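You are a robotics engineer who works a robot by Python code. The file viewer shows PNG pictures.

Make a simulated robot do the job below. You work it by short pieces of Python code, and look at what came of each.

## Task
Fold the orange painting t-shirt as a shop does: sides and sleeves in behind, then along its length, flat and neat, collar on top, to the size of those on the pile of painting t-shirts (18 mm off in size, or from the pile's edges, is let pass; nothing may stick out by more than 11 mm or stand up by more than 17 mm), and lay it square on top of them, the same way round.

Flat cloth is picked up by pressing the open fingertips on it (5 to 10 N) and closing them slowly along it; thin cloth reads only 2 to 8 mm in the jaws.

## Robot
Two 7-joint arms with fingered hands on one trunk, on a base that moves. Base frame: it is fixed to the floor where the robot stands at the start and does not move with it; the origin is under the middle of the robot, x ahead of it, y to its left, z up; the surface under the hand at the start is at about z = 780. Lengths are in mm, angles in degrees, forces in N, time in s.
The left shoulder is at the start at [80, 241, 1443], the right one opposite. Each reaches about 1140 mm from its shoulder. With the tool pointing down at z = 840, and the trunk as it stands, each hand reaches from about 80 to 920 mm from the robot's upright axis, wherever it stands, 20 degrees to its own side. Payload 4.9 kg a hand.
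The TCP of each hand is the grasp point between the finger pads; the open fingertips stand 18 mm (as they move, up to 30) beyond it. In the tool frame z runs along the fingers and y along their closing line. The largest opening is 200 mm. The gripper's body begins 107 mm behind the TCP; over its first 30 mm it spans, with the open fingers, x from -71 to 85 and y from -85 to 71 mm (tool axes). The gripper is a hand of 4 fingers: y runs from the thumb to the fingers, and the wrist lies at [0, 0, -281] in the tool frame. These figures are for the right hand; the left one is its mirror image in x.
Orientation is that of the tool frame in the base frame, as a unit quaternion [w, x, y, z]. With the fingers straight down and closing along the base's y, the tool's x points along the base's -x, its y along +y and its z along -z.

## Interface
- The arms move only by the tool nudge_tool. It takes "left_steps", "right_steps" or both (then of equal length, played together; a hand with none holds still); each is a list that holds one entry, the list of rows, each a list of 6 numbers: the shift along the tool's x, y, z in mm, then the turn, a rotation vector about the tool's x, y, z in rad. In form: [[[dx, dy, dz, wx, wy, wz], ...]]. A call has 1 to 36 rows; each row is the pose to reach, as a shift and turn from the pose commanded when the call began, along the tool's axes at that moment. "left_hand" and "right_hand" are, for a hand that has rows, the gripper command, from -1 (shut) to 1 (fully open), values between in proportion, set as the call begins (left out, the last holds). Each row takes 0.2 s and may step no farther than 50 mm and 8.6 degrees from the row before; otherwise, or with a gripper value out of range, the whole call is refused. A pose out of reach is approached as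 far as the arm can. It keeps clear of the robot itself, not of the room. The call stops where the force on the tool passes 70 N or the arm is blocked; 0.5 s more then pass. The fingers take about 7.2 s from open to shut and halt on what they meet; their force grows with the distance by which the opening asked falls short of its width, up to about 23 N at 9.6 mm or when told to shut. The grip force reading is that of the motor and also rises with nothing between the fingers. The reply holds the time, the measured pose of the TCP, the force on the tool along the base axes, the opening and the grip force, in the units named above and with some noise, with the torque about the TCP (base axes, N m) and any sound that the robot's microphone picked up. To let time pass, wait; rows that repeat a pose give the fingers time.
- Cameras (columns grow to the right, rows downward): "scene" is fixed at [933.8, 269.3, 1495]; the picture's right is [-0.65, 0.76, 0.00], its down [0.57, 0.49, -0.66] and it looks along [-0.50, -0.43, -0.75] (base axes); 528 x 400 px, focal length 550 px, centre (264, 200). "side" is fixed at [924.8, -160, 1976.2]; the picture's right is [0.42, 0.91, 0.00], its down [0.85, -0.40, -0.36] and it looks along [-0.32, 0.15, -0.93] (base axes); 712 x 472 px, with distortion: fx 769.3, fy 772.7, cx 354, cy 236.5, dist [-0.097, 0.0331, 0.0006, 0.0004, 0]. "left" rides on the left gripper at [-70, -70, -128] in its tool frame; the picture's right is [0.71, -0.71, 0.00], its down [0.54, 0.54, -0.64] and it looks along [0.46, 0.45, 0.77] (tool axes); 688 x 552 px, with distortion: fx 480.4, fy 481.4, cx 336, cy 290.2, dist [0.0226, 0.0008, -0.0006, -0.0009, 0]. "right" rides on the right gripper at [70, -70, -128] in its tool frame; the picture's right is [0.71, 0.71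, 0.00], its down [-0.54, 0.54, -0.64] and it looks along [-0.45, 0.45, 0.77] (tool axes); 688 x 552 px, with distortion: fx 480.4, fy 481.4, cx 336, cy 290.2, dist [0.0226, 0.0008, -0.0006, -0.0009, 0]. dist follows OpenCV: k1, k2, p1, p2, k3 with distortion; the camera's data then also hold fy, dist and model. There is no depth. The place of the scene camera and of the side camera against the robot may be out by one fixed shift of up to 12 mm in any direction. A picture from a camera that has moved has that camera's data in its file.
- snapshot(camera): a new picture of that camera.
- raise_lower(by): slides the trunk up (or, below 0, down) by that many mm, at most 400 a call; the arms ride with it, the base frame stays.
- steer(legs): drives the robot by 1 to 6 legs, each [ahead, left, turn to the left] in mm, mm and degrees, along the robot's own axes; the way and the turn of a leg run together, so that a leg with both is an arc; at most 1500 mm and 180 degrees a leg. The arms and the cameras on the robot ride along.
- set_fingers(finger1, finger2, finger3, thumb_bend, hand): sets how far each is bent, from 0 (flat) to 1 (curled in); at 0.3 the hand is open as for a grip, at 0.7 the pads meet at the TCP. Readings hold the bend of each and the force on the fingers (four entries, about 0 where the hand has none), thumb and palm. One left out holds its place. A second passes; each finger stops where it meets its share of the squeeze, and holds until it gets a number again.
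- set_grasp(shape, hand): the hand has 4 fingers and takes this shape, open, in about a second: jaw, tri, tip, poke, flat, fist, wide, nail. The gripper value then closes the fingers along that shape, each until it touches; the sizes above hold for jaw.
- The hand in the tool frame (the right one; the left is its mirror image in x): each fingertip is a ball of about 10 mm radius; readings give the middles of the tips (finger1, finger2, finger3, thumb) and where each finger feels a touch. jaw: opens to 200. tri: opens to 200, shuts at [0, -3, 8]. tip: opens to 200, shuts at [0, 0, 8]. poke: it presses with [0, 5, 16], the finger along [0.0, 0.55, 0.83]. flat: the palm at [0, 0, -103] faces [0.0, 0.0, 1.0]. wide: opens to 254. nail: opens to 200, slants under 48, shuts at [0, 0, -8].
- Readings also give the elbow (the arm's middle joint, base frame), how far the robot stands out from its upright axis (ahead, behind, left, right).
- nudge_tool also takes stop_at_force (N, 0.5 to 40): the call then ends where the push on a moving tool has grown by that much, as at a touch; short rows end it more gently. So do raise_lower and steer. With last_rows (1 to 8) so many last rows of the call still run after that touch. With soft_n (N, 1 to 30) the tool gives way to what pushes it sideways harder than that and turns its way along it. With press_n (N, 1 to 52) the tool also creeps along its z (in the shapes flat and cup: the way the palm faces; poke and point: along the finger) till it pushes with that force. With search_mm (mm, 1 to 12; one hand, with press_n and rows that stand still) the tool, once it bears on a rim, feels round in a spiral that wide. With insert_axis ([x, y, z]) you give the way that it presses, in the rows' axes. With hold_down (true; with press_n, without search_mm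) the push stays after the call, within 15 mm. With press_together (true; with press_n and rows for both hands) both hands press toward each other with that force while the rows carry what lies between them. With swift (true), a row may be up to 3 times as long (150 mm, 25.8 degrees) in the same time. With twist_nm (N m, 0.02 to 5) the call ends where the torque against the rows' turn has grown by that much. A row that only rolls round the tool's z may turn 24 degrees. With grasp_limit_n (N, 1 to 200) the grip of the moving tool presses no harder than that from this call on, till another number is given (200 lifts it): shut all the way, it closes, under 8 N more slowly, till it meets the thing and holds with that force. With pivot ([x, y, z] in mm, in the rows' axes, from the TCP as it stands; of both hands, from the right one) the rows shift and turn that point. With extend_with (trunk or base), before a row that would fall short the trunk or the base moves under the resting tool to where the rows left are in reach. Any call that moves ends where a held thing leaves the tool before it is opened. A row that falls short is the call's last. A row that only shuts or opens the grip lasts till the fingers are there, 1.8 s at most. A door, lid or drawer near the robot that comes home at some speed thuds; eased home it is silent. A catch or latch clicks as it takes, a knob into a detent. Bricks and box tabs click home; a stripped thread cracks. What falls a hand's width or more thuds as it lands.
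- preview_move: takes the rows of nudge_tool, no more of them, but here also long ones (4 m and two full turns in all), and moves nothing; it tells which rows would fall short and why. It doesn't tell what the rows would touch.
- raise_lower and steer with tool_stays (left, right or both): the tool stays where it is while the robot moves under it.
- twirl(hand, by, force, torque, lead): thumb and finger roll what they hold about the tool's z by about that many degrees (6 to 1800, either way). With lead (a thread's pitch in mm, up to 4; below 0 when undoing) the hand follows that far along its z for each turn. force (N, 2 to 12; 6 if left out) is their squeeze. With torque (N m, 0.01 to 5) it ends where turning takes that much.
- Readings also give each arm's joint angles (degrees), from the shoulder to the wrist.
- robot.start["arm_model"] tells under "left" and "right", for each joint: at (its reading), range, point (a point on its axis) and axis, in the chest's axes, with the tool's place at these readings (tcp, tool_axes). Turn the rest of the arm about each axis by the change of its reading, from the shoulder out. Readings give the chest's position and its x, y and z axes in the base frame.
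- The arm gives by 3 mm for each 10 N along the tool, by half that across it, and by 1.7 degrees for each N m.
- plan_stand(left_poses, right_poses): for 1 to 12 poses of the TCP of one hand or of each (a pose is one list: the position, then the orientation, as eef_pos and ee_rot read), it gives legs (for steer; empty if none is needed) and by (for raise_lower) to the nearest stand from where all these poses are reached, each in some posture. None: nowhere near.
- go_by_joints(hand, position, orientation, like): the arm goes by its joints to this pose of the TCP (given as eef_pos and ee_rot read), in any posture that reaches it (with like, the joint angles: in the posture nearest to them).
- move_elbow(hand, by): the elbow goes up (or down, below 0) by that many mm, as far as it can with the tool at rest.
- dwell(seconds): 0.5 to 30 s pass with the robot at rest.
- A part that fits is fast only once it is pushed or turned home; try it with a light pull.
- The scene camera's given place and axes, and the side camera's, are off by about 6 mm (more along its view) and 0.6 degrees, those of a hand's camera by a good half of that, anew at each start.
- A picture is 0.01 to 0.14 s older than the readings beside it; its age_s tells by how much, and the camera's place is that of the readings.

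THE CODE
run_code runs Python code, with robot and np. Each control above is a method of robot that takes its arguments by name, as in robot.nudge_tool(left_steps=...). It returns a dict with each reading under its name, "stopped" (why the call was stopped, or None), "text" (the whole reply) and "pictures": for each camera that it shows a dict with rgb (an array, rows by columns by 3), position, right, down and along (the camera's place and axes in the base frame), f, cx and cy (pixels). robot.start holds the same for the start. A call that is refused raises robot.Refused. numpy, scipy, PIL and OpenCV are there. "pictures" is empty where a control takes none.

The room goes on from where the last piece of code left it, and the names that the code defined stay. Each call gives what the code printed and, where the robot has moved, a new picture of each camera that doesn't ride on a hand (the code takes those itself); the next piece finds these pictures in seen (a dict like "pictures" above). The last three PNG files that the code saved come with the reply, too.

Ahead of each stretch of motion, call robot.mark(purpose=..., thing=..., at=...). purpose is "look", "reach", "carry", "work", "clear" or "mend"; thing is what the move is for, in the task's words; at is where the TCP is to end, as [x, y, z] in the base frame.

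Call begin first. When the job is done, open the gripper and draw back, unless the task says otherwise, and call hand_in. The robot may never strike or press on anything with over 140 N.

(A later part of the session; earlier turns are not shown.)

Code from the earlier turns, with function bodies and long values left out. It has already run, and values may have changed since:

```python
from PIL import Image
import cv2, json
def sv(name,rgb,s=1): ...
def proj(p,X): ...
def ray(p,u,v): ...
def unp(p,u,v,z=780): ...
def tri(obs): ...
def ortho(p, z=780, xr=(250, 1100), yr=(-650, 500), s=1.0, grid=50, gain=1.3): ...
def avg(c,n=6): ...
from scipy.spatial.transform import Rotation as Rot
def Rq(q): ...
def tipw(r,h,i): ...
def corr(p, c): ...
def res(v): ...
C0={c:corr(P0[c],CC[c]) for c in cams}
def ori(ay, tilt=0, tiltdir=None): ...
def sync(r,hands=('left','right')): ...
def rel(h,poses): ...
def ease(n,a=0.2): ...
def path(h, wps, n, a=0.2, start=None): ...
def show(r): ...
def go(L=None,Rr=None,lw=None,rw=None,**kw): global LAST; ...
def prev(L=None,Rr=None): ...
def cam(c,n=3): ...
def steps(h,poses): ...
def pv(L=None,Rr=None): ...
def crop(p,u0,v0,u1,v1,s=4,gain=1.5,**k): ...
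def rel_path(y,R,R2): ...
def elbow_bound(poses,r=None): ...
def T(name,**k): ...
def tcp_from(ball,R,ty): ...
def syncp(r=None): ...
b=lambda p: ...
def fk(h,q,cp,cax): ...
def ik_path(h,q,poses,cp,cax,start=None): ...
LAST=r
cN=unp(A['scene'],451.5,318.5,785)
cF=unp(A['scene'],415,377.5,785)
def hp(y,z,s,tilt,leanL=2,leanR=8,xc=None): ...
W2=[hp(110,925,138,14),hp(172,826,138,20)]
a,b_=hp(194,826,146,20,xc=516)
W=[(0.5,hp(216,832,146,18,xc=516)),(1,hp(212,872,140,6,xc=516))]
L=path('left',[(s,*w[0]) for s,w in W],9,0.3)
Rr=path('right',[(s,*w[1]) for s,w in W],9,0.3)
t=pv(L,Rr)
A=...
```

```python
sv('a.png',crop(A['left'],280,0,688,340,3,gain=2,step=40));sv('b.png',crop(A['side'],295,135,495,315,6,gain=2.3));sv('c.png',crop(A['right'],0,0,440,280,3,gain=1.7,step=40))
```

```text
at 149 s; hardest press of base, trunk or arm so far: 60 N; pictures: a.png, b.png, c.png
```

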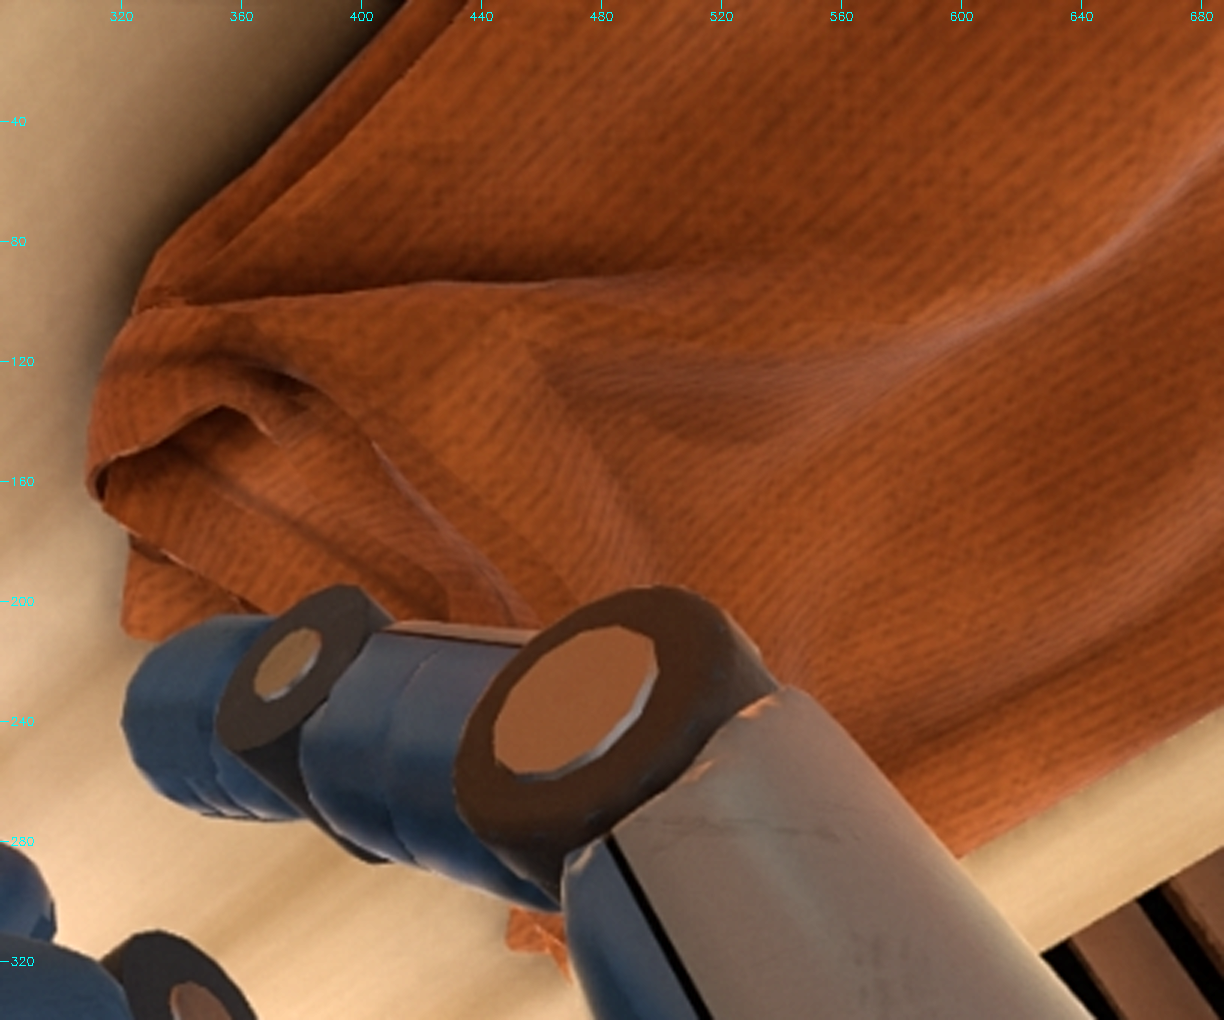

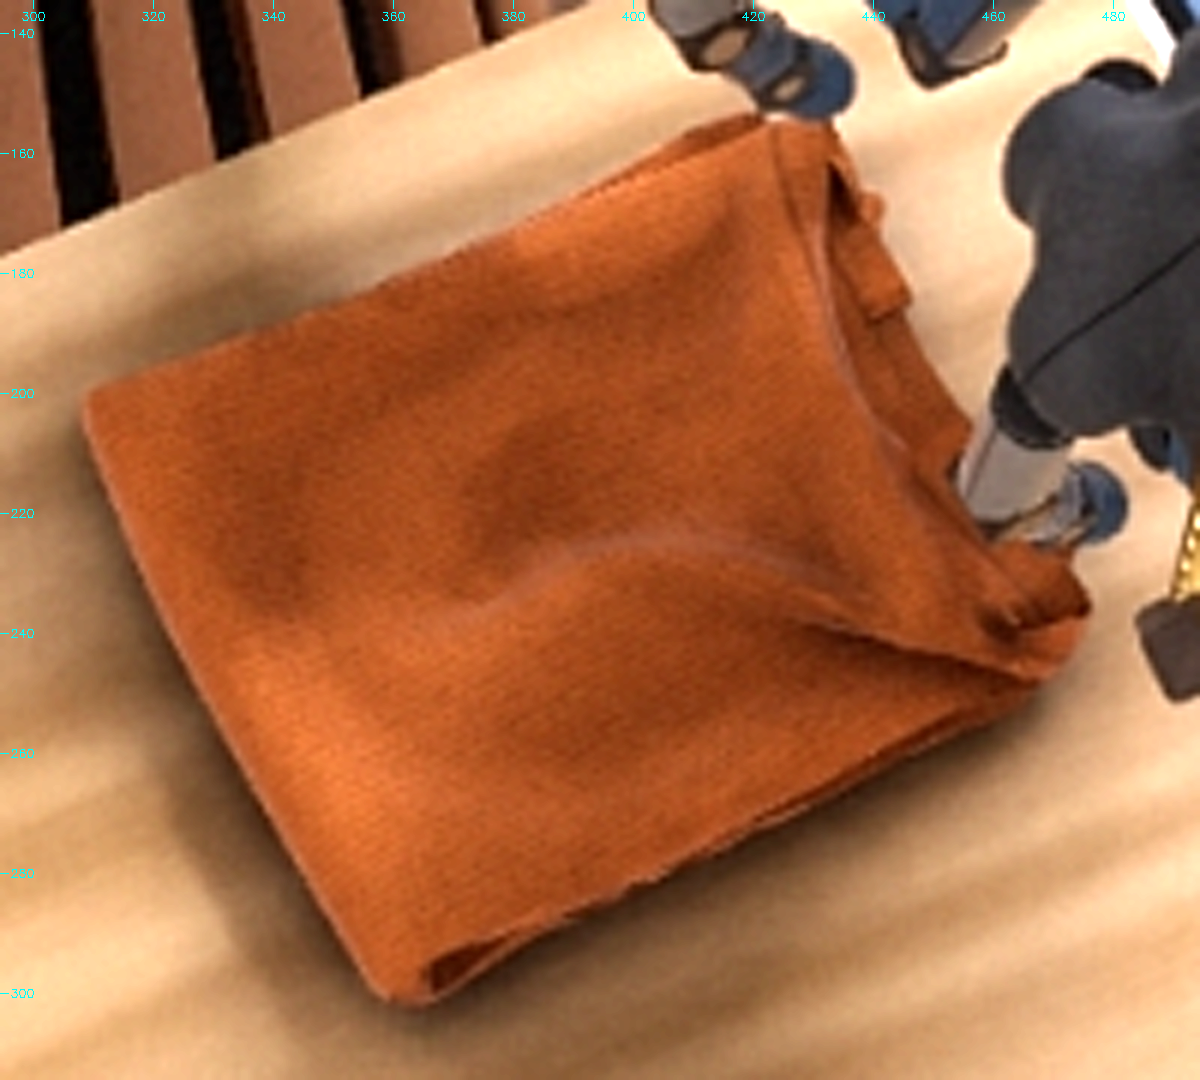

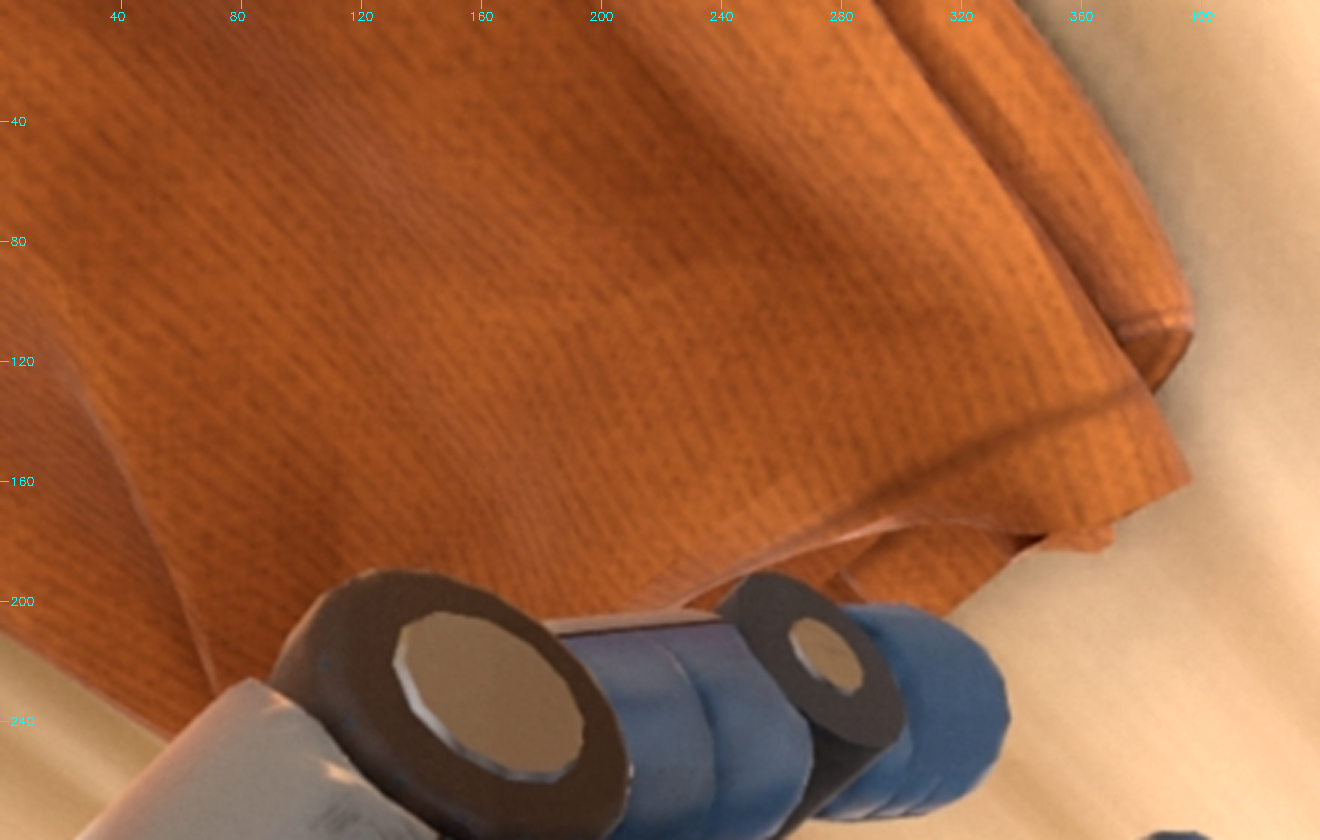

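```python
T('far hem corner',left=(310,165),side=(476,236))
T('hem curl',left=(355,135),side=(463,236))
T('near hem corner',right=(396,160),side=(432,154))
T('near shoulder',right=(397,110),side=(420,154))
T('ridge',left=(450,94),side=(440,241))
T('ridge end',left=(340,101),side=(465,247))
T('collar near',right=(370,182),side=(441.5,169))
T('fold far top',scene=(259,288),side=(358,299))
T('fold near top',scene=(334,213),side=(309,201))
T('fold far inner',scene=(262,294),side=(366,296))
# stereo of the top face by plane sweep between the two hand cameras and the side camera
def hmap(cs,xr,yr,zs,s=1.0,win=15):
    best=None;sc=[]
    for z in zs:
        g=[cv2.cvtColor(ortho(c,z,xr,yr,s,0,1.0),cv2.COLOR_RGB2GRAY).astype(np.float32) for c in cs]
        g=[cv2.GaussianBlur(x,(0,0),0.7)-cv2.GaussianBlur(x,(0,0),4) for x in g]
        b=lambda x: cv2.blur(x,(win,win))
        sc.append(b(g[0]*g[1])/np.sqrt(b(g[0]**2)*b(g[1]**2)+1e-3))
    sc=np.array(sc);return np.array(zs)[sc.argmax(0)],sc.max(0)
H,Q=hmap([A['left'],A['right']],(410,630),(100,230),np.arange(785,845,1.0),1.5,21)
im=cv2.applyColorMap(np.clip((H-785)*4.2,0,255).astype(np.uint8),cv2.COLORMAP_JET)[...,::-1].copy();im[Q<0.45]=0
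sv('h.png',im,2.5)
for x in range(600,420,-30): print(x,[ (int(H[int((630-x)*1.5),int((230-y)*1.5)]),round(float(Q[int((630-x)*1.5),int((230-y)*1.5)]),1)) for y in (200,180,160,140,120)])
```

```text
far hem corner [594.  211.3 801.2] [[-0.1, -2.6], [0.2, -0.7]]
hem curl [587.6 189.9 801.7] [[1.4, 4.7], [0.0, 1.2]]
near hem corner [429.2 215.4 799.4] [[-0.5, -0.7], [0.2, -0.2]]
near shoulder [417.7 199.3 793.3] [[-1.4, -2.4], [0.6, -0.3]]
ridge [579.7 150.  811.6] [[-0.2, -0.9], [0.0, -0.3]]
ridge end [604.6 184.3 802.9] [[0.2, 0.4], [0.1, 0.0]]
collar near [453.7 223.6 779.2] [[-0.8, -1.1], [0.4, -0.3]]
fold far top [609.4 -12.4 809.8] [[-0.5, 0.3], [-0.0, -0.6]]
fold near top [421.3 -13.3 807.1] [[-0.0, 0.1], [0.0, -0.1]]
fold far inner [ 6.138e+02 -3.000e-01  8.144e+02] [[0.9, -0.5], [0.1, 0.9]]
600 [(785, 0.2), (839, 0.5), (785, 0.4), (838, 0.4), (788, 0.8)]
570 [(785, 0.6), (826, 0.5), (822, 0.3), (818, 0.4), (817, 0.3)]
540 [(801, 0.2), (835, 0.7), (830, 0.4), (808, 0.4), (786, 0.3)]
510 [(826, 0.4), (841, 0.4), (827, 0.5), (816, 0.3), (818, 0.5)]
480 [(804, 0.3), (807, 0.5), (796, 0.2), (798, 0.3), (787, 0.4)]
450 [(795, 0.8), (787, 0.3), (808, 0.3), (815, 0.4), (838, 0.6)]
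at 149 s; hardest press of base, trunk or arm so far: 60 N; pictures: h.png
```

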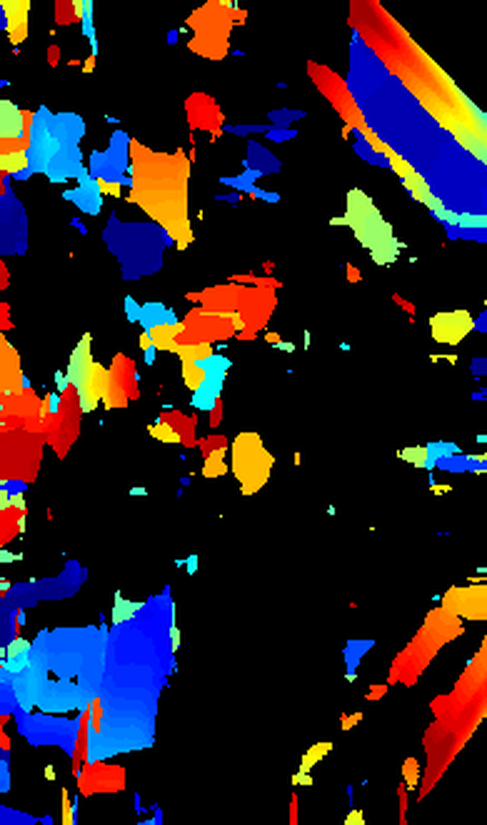

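```python
A={c:cam(c,4) for c in ('scene','side','left','right')}
sv('a.png',A['scene']['rgb'],2); sv('b.png',A['side']['rgb'],1.6)
sv('c.png',np.hstack([A['left']['rgb'],A['right']['rgb']]))
show(LAST)
print(LAST['text'])
```

```text
t 149.0 stopped None chest [6.8, 101.7, 1445.2]
left [586.1, 215.1, 871.5] z [-0.03 -0.11 -0.99] ay 93.2 F [-0.9, -1.1, -1.6] w 124.9 gf 0.1 ff [0.0, 0.1, 0.0, 0.0, 0.1, 0.1] tips [-0.2, 32.4, 8.9] [0.0, -8.8, 5.4] q [71.6, 72.8, -119.7, 116.5, -116.6, 67.7, -14.0] el [447.0, 607.0, 1294.0]
right [445.6, 207.3, 871.4] z [ 0.14 -0.1  -0.98] ay 93.0 F [-0.4, -0.1, -0.5] w 136.1 gf 0.0 ff [0.1, 0.0, 0.0, 0.0, 0.1, 0.0] tips [-1.4, 32.3, 7.6] [0.6, -8.7, 5.7] q [-11.1, 61.4, -102.1, 96.4, 51.9, -88.7, -0.2] el [384.0, -174.0, 1224.0]
t: 149.0
left_eef_pos: [586.1, 215.1, 871.5]
left_ee_rot: [-0.016, -0.027, 0.998, -0.053]
left_wrist_force: [-0.9, -1.1, -1.6]
left_moment: [0.16, -0.28, 0.1]
left_grip_width: 124.9
left_finger_force: 0.1
left_shape: fingers
left_bend: [0.1, 0.61, 1.0, 0.7]
left_finger forces: [0.0, 0.1, 0.0, 0.0, 0.1, 0.1]
left_fingertips: [[-139.6, -0.5, -10.1], [-0.2, 32.4, 8.9], [-26.7, -0.1, -56.2], [0.0, -8.8, 5.4]]
left_joint angles: [71.6, 72.8, -119.7, 116.5, -116.6, 67.7, -14.0]
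left_elbow: [447.0, 607.0, 1294.0]
right_eef_pos: [445.6, 207.3, 871.4]
right_ee_rot: [0.07, -0.03, 0.996, -0.052]
right_wrist_force: [-0.4, -0.1, -0.5]
right_moment: [0.07, -0.05, 0.01]
right_grip_width: 136.1
right_finger_force: 0.0
right_shape: fingers
right_bend: [0.0, 0.61, 1.0, 0.7]
right_finger forces: [0.1, 0.0, 0.0, 0.0, 0.1, 0.0]
right_fingertips: [[149.0, 0.2, -15.8], [-1.4, 32.3, 7.6], [26.2, 0.3, -56.9], [0.6, -8.7, 5.7]]
right_joint angles: [-11.1, 61.4, -102.1, 96.4, 51.9, -88.7, -0.2]
right_elbow: [384.0, -174.0, 1224.0]
left joints allow a turn about the tool's z of: [170.0, -230.0]
right joints allow a turn about the tool's z of: [210.0, -180.0]
trunk travel left (down, up): [-462.0, 378.0]
robot x, y, heading: [4.3, 101.6, -20.2]
stands out: [660.0, 300.0, 720.0, 330.0]
chest position: [6.8, 101.7, 1445.2]
chest axes: [[0.94, -0.3412, -0.0038], [0.3412, 0.94, -0.0027], [0.0045, 0.0012, 1.0]]
hardest press of base, trunk or arm so far: 60 N
stops so far: 1
at 149 s; hardest press of base, trunk or arm so far: 60 N; pictures: a.png, b.png, c.png
```

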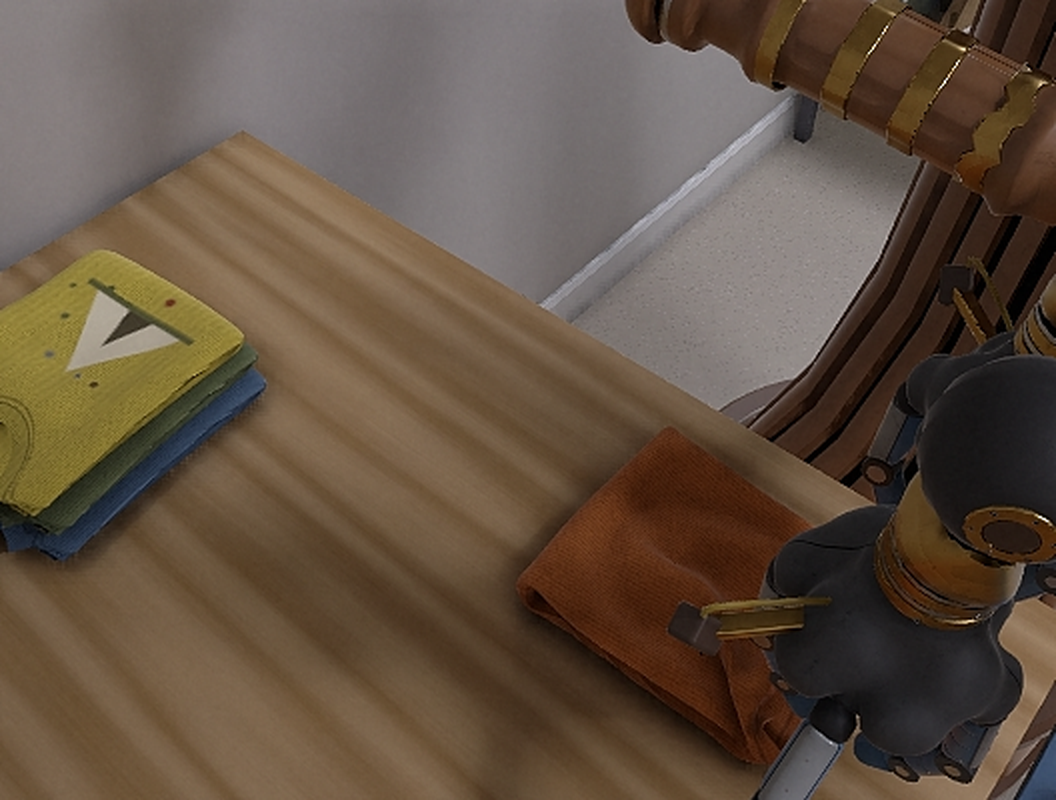

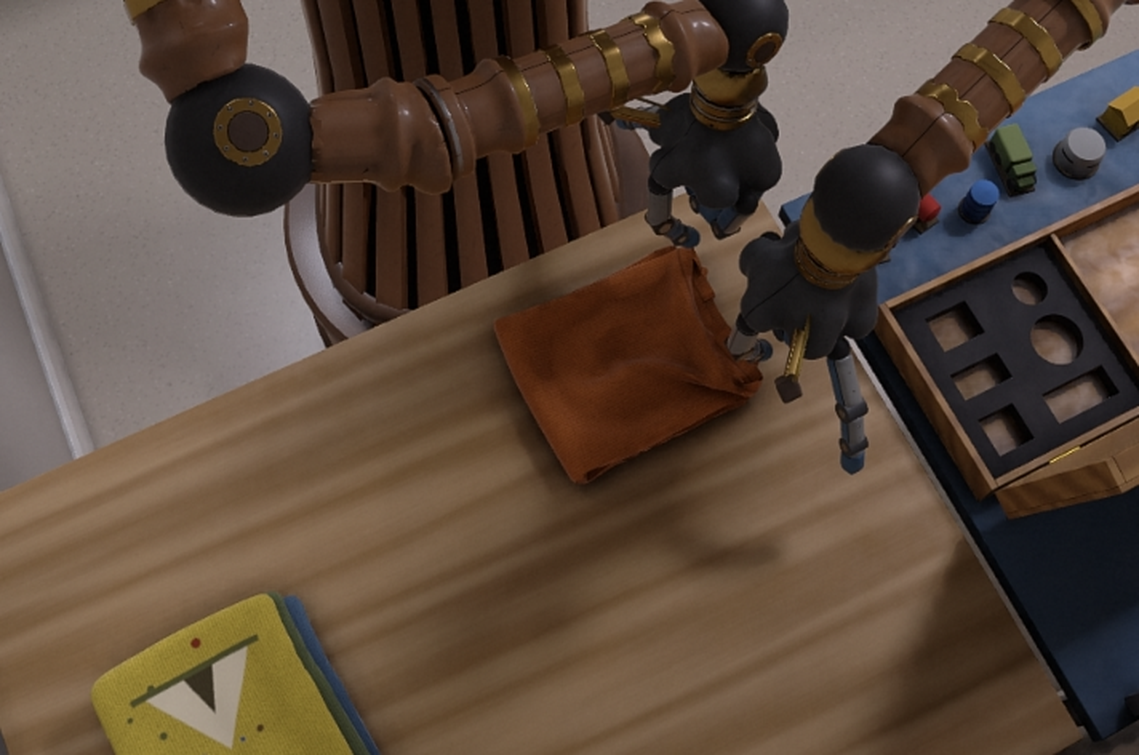

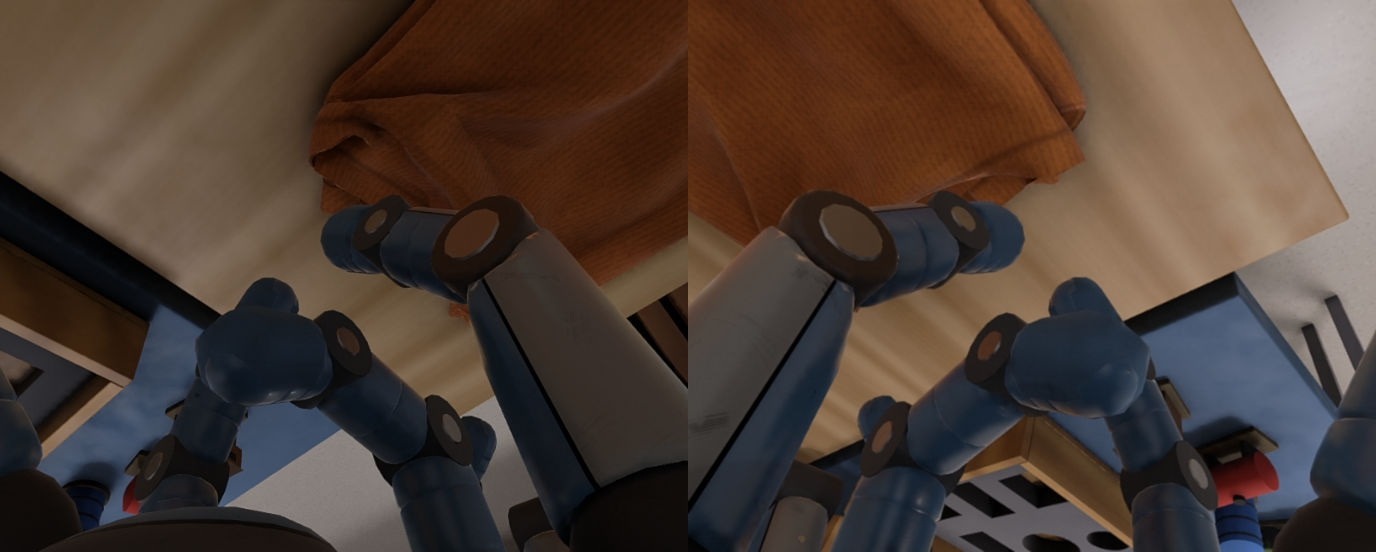

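```python
a=ortho(C0['scene'],837,(540,900),(-560,-240),2.2,50,1.3); b=ortho(A['scene'],837,(540,900),(-560,-240),2.2,50,1.3)
sv('a.png',np.hstack([a,b]))
a=ortho(C0['side'],837,(540,900),(-560,-240),2.2,50,1.3); b=ortho(A['side'],837,(540,900),(-560,-240),2.2,50,1.3)
sv('b.png',np.hstack([a,b]))
a=ortho(A['side'],803,(380,660),(-60,260),2.4,50,1.6); b=ortho(A['scene'],803,(380,660),(-60,260),2.4,50,1.6)
sv('c.png',np.hstack([a,b]))
```

```text
at 149 s; hardest press of base, trunk or arm so far: 60 N; pictures: a.png, b.png, c.png
```

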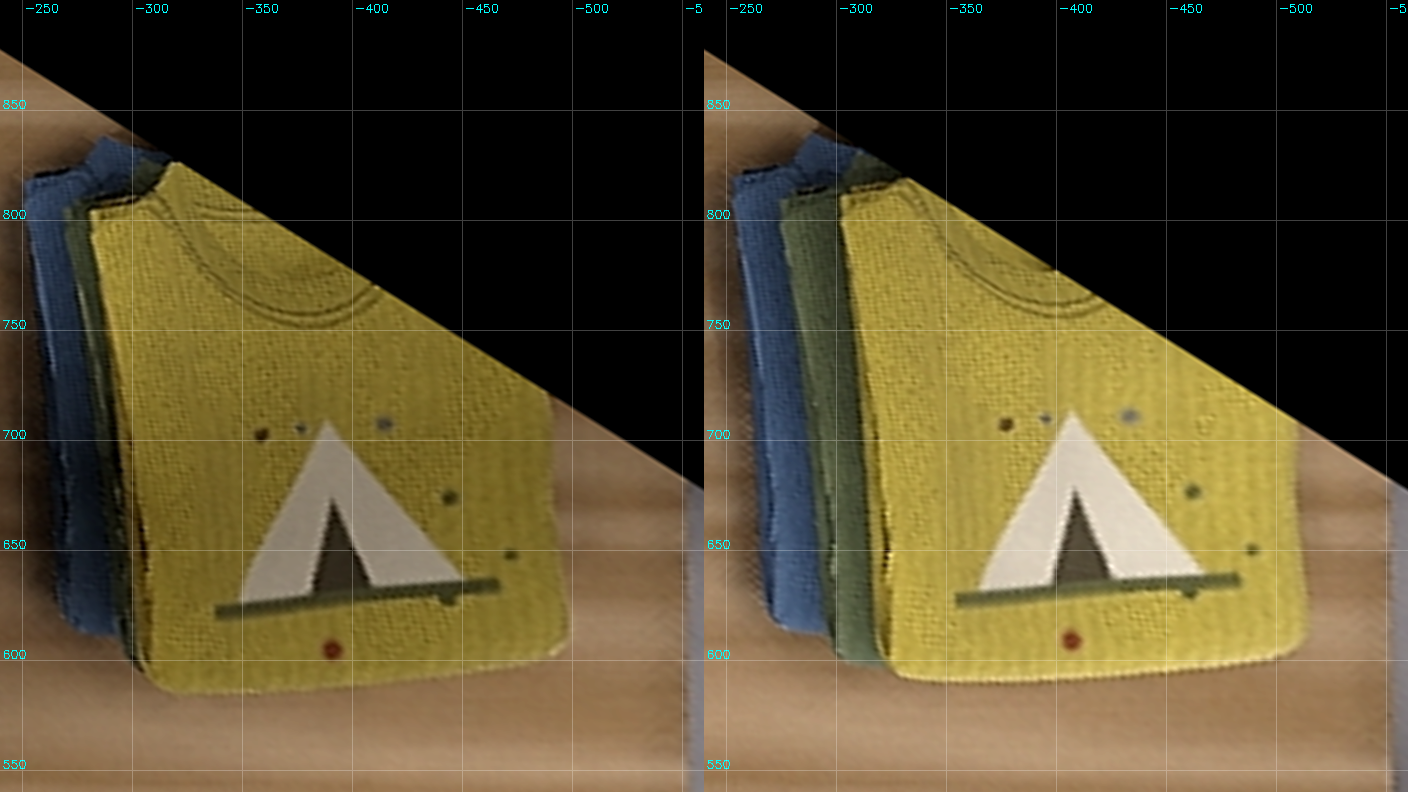

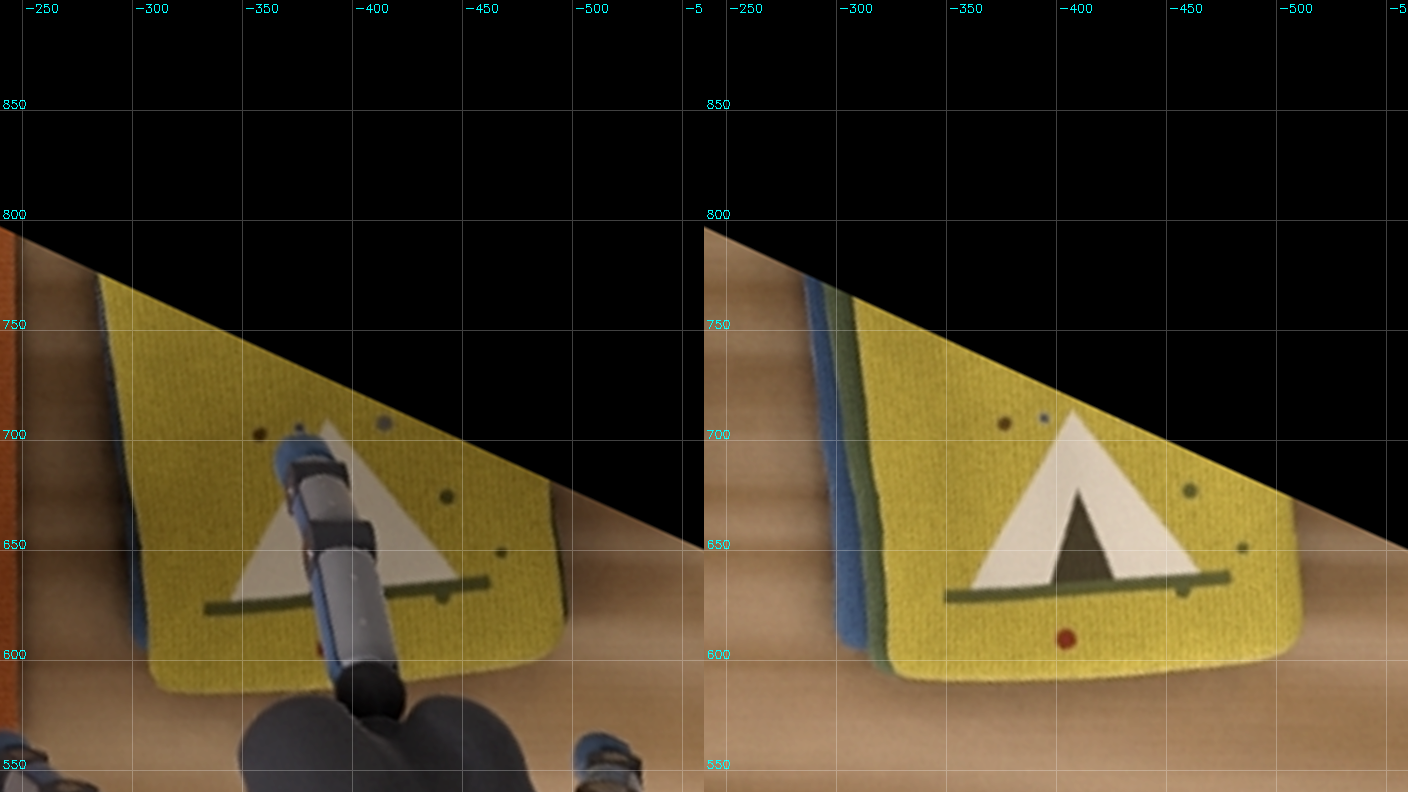

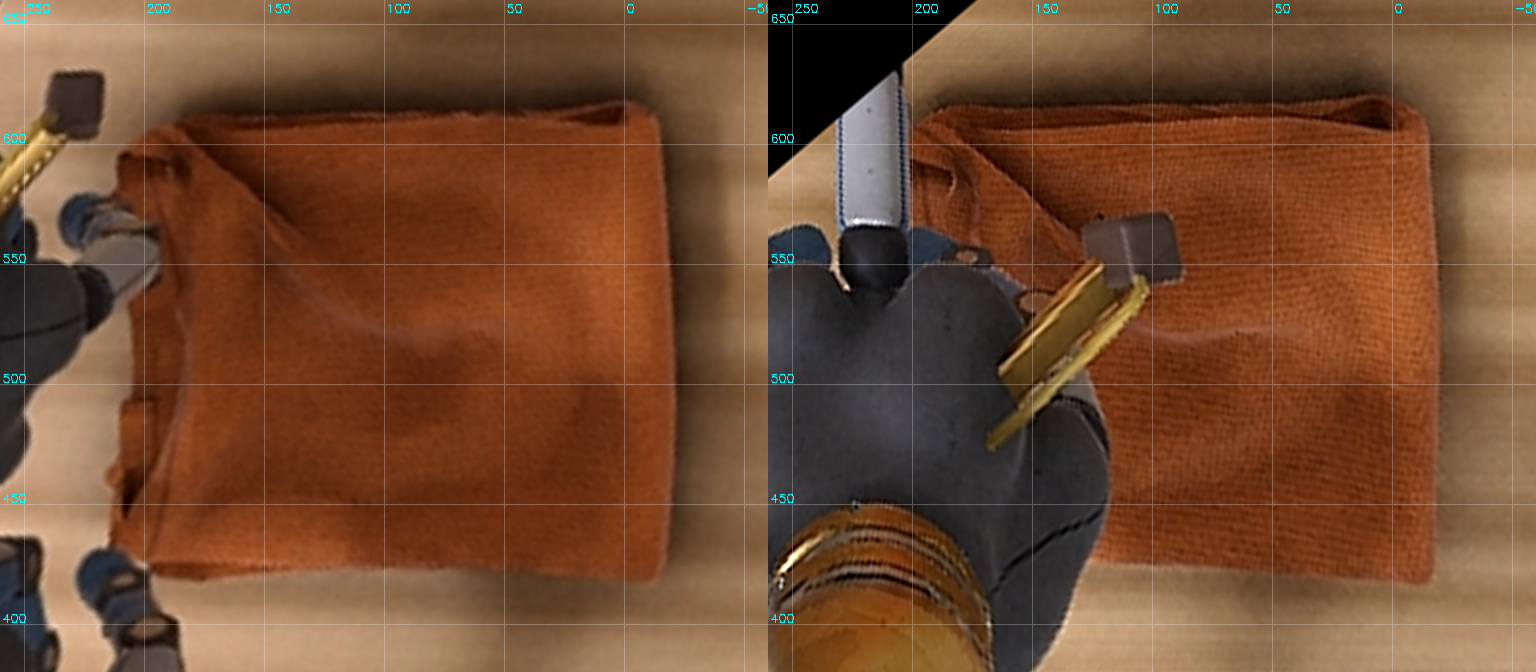

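```python
import os,glob,time
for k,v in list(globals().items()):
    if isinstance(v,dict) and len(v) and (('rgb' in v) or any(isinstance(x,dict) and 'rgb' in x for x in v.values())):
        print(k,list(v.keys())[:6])
print([(f,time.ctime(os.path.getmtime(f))) for f in glob.glob('*.png')])
```

```text
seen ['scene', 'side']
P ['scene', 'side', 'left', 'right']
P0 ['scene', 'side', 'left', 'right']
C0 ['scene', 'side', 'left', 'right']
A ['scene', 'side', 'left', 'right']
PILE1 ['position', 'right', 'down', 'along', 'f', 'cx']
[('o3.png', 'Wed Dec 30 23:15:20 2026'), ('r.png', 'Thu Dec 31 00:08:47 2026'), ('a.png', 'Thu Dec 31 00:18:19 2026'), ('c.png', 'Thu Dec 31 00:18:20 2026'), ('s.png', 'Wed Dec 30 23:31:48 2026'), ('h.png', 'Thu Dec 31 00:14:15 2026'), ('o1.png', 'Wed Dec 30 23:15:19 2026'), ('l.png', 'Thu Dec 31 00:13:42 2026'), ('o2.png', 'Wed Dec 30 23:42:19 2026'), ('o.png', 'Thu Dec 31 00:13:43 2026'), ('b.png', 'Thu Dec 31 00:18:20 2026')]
at 149 s; hardest press of base, trunk or arm so far: 60 N; pictures: none, as the robot has not moved
```

```python
print(os.getcwd())
ims=[Image.open(f).convert('RGB') for f in ('r.png','s.png','o2.png','h.png','l.png','o.png')]
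print([i.size for i in ims])
def fit(i,w=700,h=560):
    i=i.copy(); i.thumbnail((w,h)); o=Image.new('RGB',(w,h)); o.paste(i,(0,0)); return np.array(o)
sv('a.png',np.vstack([np.hstack([fit(i) for i in ims[:3]]),np.hstack([fit(i) for i in ims[3:]])]))
sv('b.png',ortho(C0['side'],782,(300,1000),(-560,420),1.2,50,1.5))
```

```text
/workdir/runs/start0
[(894, 718), (1110, 840), (1240, 800), (487, 825), (1514, 607), (1050, 875)]
at 149 s; hardest press of base, trunk or arm so far: 60 N; pictures: b.png
```

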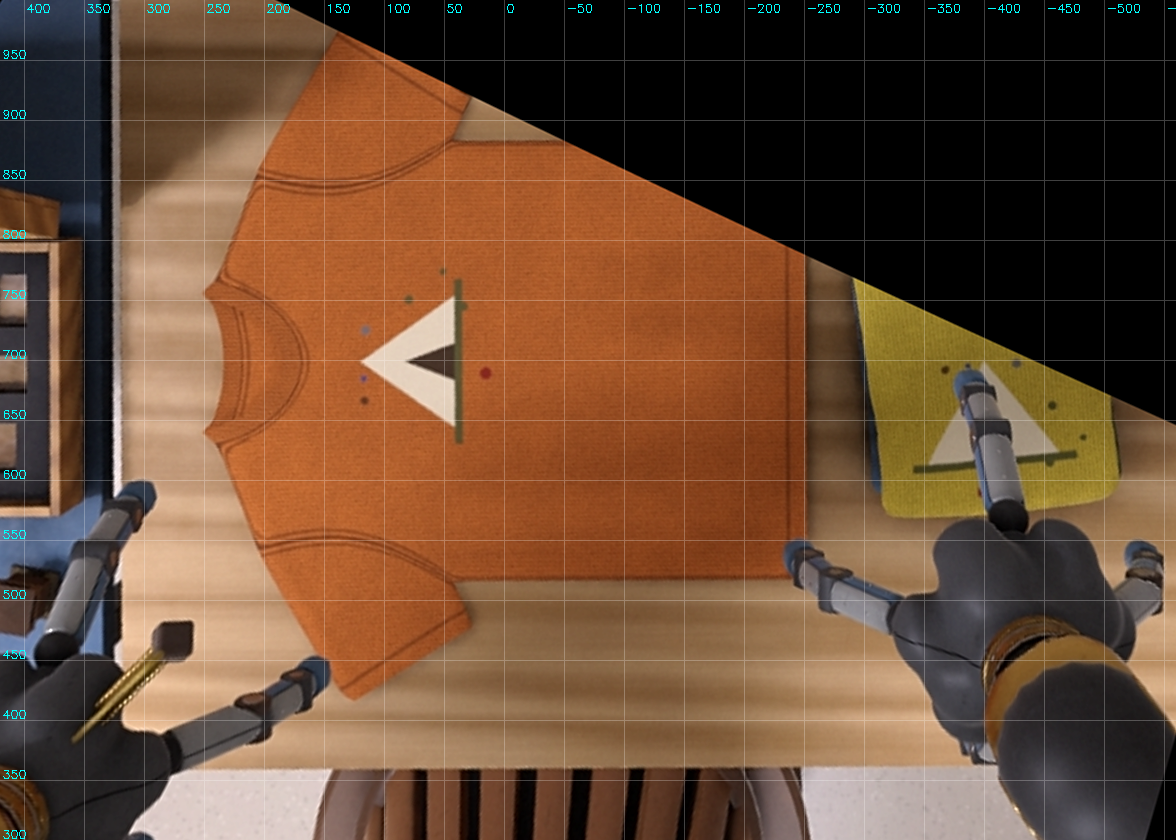

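View /workdir/runs/start0/a.png

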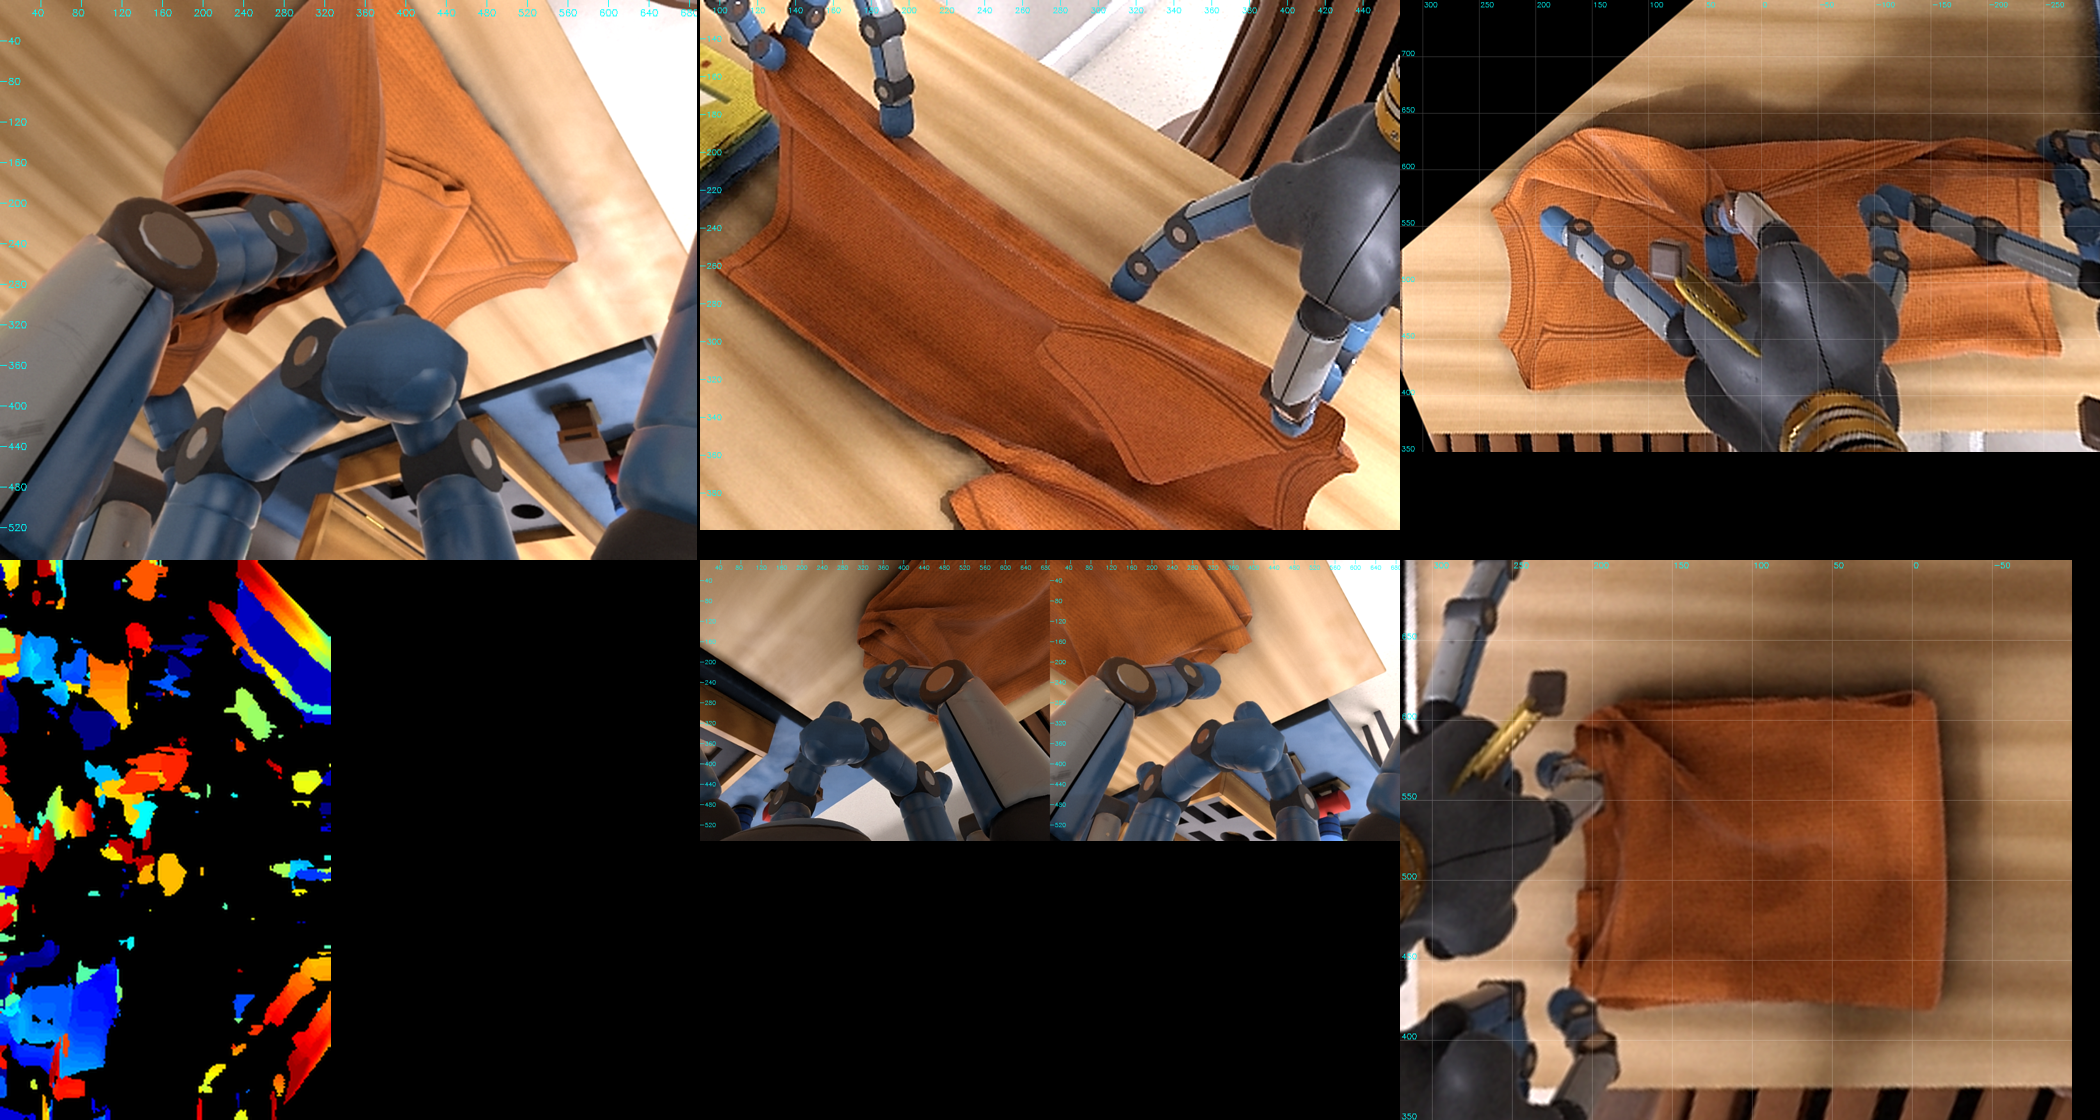

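```python
def pair(c,ay,s=144,tilt=0,leanL=5,leanR=3):
    # c: mid point between the two pinches (ball centres); tilt>0: fingers point toward tool -y (thumb side)
    a=np.radians(ay); y=np.array([np.cos(a),np.sin(a),0]); l=np.array([np.sin(a),-np.cos(a),0]) # toward left hand
    Tt=Rot.from_rotvec(-np.radians(tilt)*l).as_matrix()
    RL=Tt@ori(ay,leanL,ay+90); RR=Tt@ori(ay,leanR,ay-90)
    c=np.asarray(c,float)
    return (c+l*s/2-8*RL[:,2],RL),(c-l*s/2-8*RR[:,2],RR)
def pile_pt(s,z,w=0,c=(708,-389),yaw=5.5):
    u=np.array([np.cos(np.radians(yaw)),np.sin(np.radians(yaw))]); v=np.array([-u[1],u[0]])
    return np.r_[np.array(c)+s*u+w*v,z]
Rsq=ori(91,0)
seqR=[(np.array([520,-100,900.]),Rsq),(np.array([665,-405,870.]),Rsq),(np.array([520,-180,900.]),Rsq)]
seqL=[pair((517.5,7,860),91,tilt=-12)[0]]*3
keys=[((517.5,7,795),91,-12),((530,-10,930),91,-5),((570,-60,1080),105,0),((680,-220,1110),145,15),(pile_pt(135,1075),185.5,30),(pile_pt(10,960),185.5,40),(pile_pt(-112,850),185.5,45)]
for c,ay,t in keys:
    l,r=pair(c,ay,tilt=t); seqL.append(l); seqR.append(r)
print(pv(seqL,seqR))
for h,sq in (('left',seqL),('right',seqR)):
    for p,o in zip(sq,ik_path(h,LAST[h+'_joint angles'],sq,LAST['chest position'],LAST['chest axes'])): print(h,np.round(p[0]),o, elbow_bound([p]) if h=='right' else '')
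print({h:[j['range'] for j in robot.start['arm_model'][h]['joints']] if 'joints' in robot.start['arm_model'][h] else robot.start['arm_model'][h] for h in ('right',)})
```

```text
right hand would fall short: row 8, 9 (row 8: joint 7 at its end (1 is at the shoulder); short by 20.0 mm and 3.0 degrees; another posture of the arm 
left [590.   7. 868.] (array([  31.,   68., -108.,   93., -108.,   87.,   -0.]), array([ 570.,  341., 1268.]), 0) 
left [590.   7. 868.] (array([  31.,   68., -108.,   93., -108.,   87.,   -0.]), array([ 570.,  341., 1268.]), 0) 
left [590.   7. 868.] (array([  31.,   68., -108.,   93., -108.,   87.,   -0.]), array([ 570.,  341., 1268.]), 0) 
left [590.   7. 803.] (array([  29.,   64., -111.,   86., -112.,   82.,   -3.]), array([ 556.,  327., 1237.]), 0) 
left [603.  -9. 938.] (array([  35.,   72., -103.,   99., -105.,   86.,   -1.]), array([ 577.,  371., 1295.]), 0) 
left [ 640.  -41. 1088.] (array([ 35.,  79., -90., 101., -96.,  92.,  11.]), array([ 593.,  374., 1358.]), 0) 
left [ 720. -159. 1118.] (array([  26.,   78.,  -85.,   92., -110.,   82.,   49.]), array([ 599.,  309., 1355.]), 0) 
left [ 831. -304. 1082.] (array([  -3.,   79.,  -86.,   53., -131.,   77.,   84.]), array([ 547.,   95., 1360.]), 0) 
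left [ 706. -316.  966.] (array([  -5.,   70.,  -97.,   68., -147.,   82.,  107.]), array([ 522.,   92., 1287.]), 0) 
left [ 584. -328.  856.] (array([ -15.,   61., -102.,   64., -156.,   85.,  121.]), array([ 455.,   50., 1222.]), 0) 
right [ 520. -100.  900.] (array([  29.,   69., -108.,  105.,   65.,  -79.,  -29.]), array([ 295., -436., 1275.]), 0) -438
right [ 665. -405.  870.] (array([  33.,   71., -103.,   63.,   79.,  -71.,  -77.]), array([ 280., -461., 1296.]), 0) -465
right [ 520. -180.  900.] (array([  37.,   71., -109.,  105.,   66.,  -77.,  -37.]), array([ 254., -480., 1288.]), 0) -482
right [445.   4. 803.] (array([  32.,   56., -116.,  107.,   51.,  -67.,  -25.]), array([ 244., -410., 1179.]), 0) -415
right [458. -12. 938.] (array([  28.,   65., -106.,  118.,   59.,  -83.,  -17.]), array([ 291., -422., 1247.]), 0) -426
right [ 500.  -79. 1088.] (array([ 30.,  79., -93., 120.,  76., -91., -35.]), array([ 309., -458., 1359.]), 0) -461
right [ 637. -278. 1118.] (array([ 40.,  88., -96., 106.,  72., -80., -97.]), array([ 254., -516., 1426.]), 0) -517
right [ 845. -449. 1082.] (array([  33.,   80.,  -90.,   58.,   85.,  -55., -182.]), array([ 295., -474., 1369.]), 0) -478
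right [ 720. -461.  966.] (array([  55.,   69., -100.,   83.,   68.,  -38., -173.]), array([ 141., -539., 1278.]), 0) -554
right [ 598. -472.  856.] (array([  72.,   59., -112.,   90.,   60.,  -26., -179.]), array([  17., -529., 1207.]), 0) -572
{'right': {'at': [60.79, 52.57, -73.34, 111.02, 57.32, -115.42, -53.04], 'range': [[-107.0, 107.0], [-66.0, 124.0], [-147.0, 147.0], [2.0, 147.0], [-164.0, 164.0], [-115.0, 115.0], [-172.0, 172.0]], 'point': [[73.4, -240.6, 110.8], [73.8, -240.6, 0.5], [126.2, -333.6, -80.8], [286.4, -537.6, -260.9], [410.1, -487.9, -223.6], [612.0, -335.4, -101.9], [612.4, -335.5, -171.9]], 'axis': [[0.0043, -0.0002, -1.0], [-0.8728, -0.4881, -0.0036], [0.3902, -0.6932, -0.606], [0.0307, -0.648, 0.761], [0.719, 0.5432, 0.4335], [0.601, -0.7993, 0.0047], [0.0066, -0.0009, -1.0]], 'slides': [False, False, False, False, False, False, False], 'tcp': [613.8, -335.7, -382.6], 'tool_axes': [[-1.0, 0.0004, -0.0066], [0.0004, 1.0, -0.0009], [0.0066, -0.0009, -1.0]]}}
at 149 s; hardest press of base, trunk or arm so far: 60 N; pictures: scene, side
```

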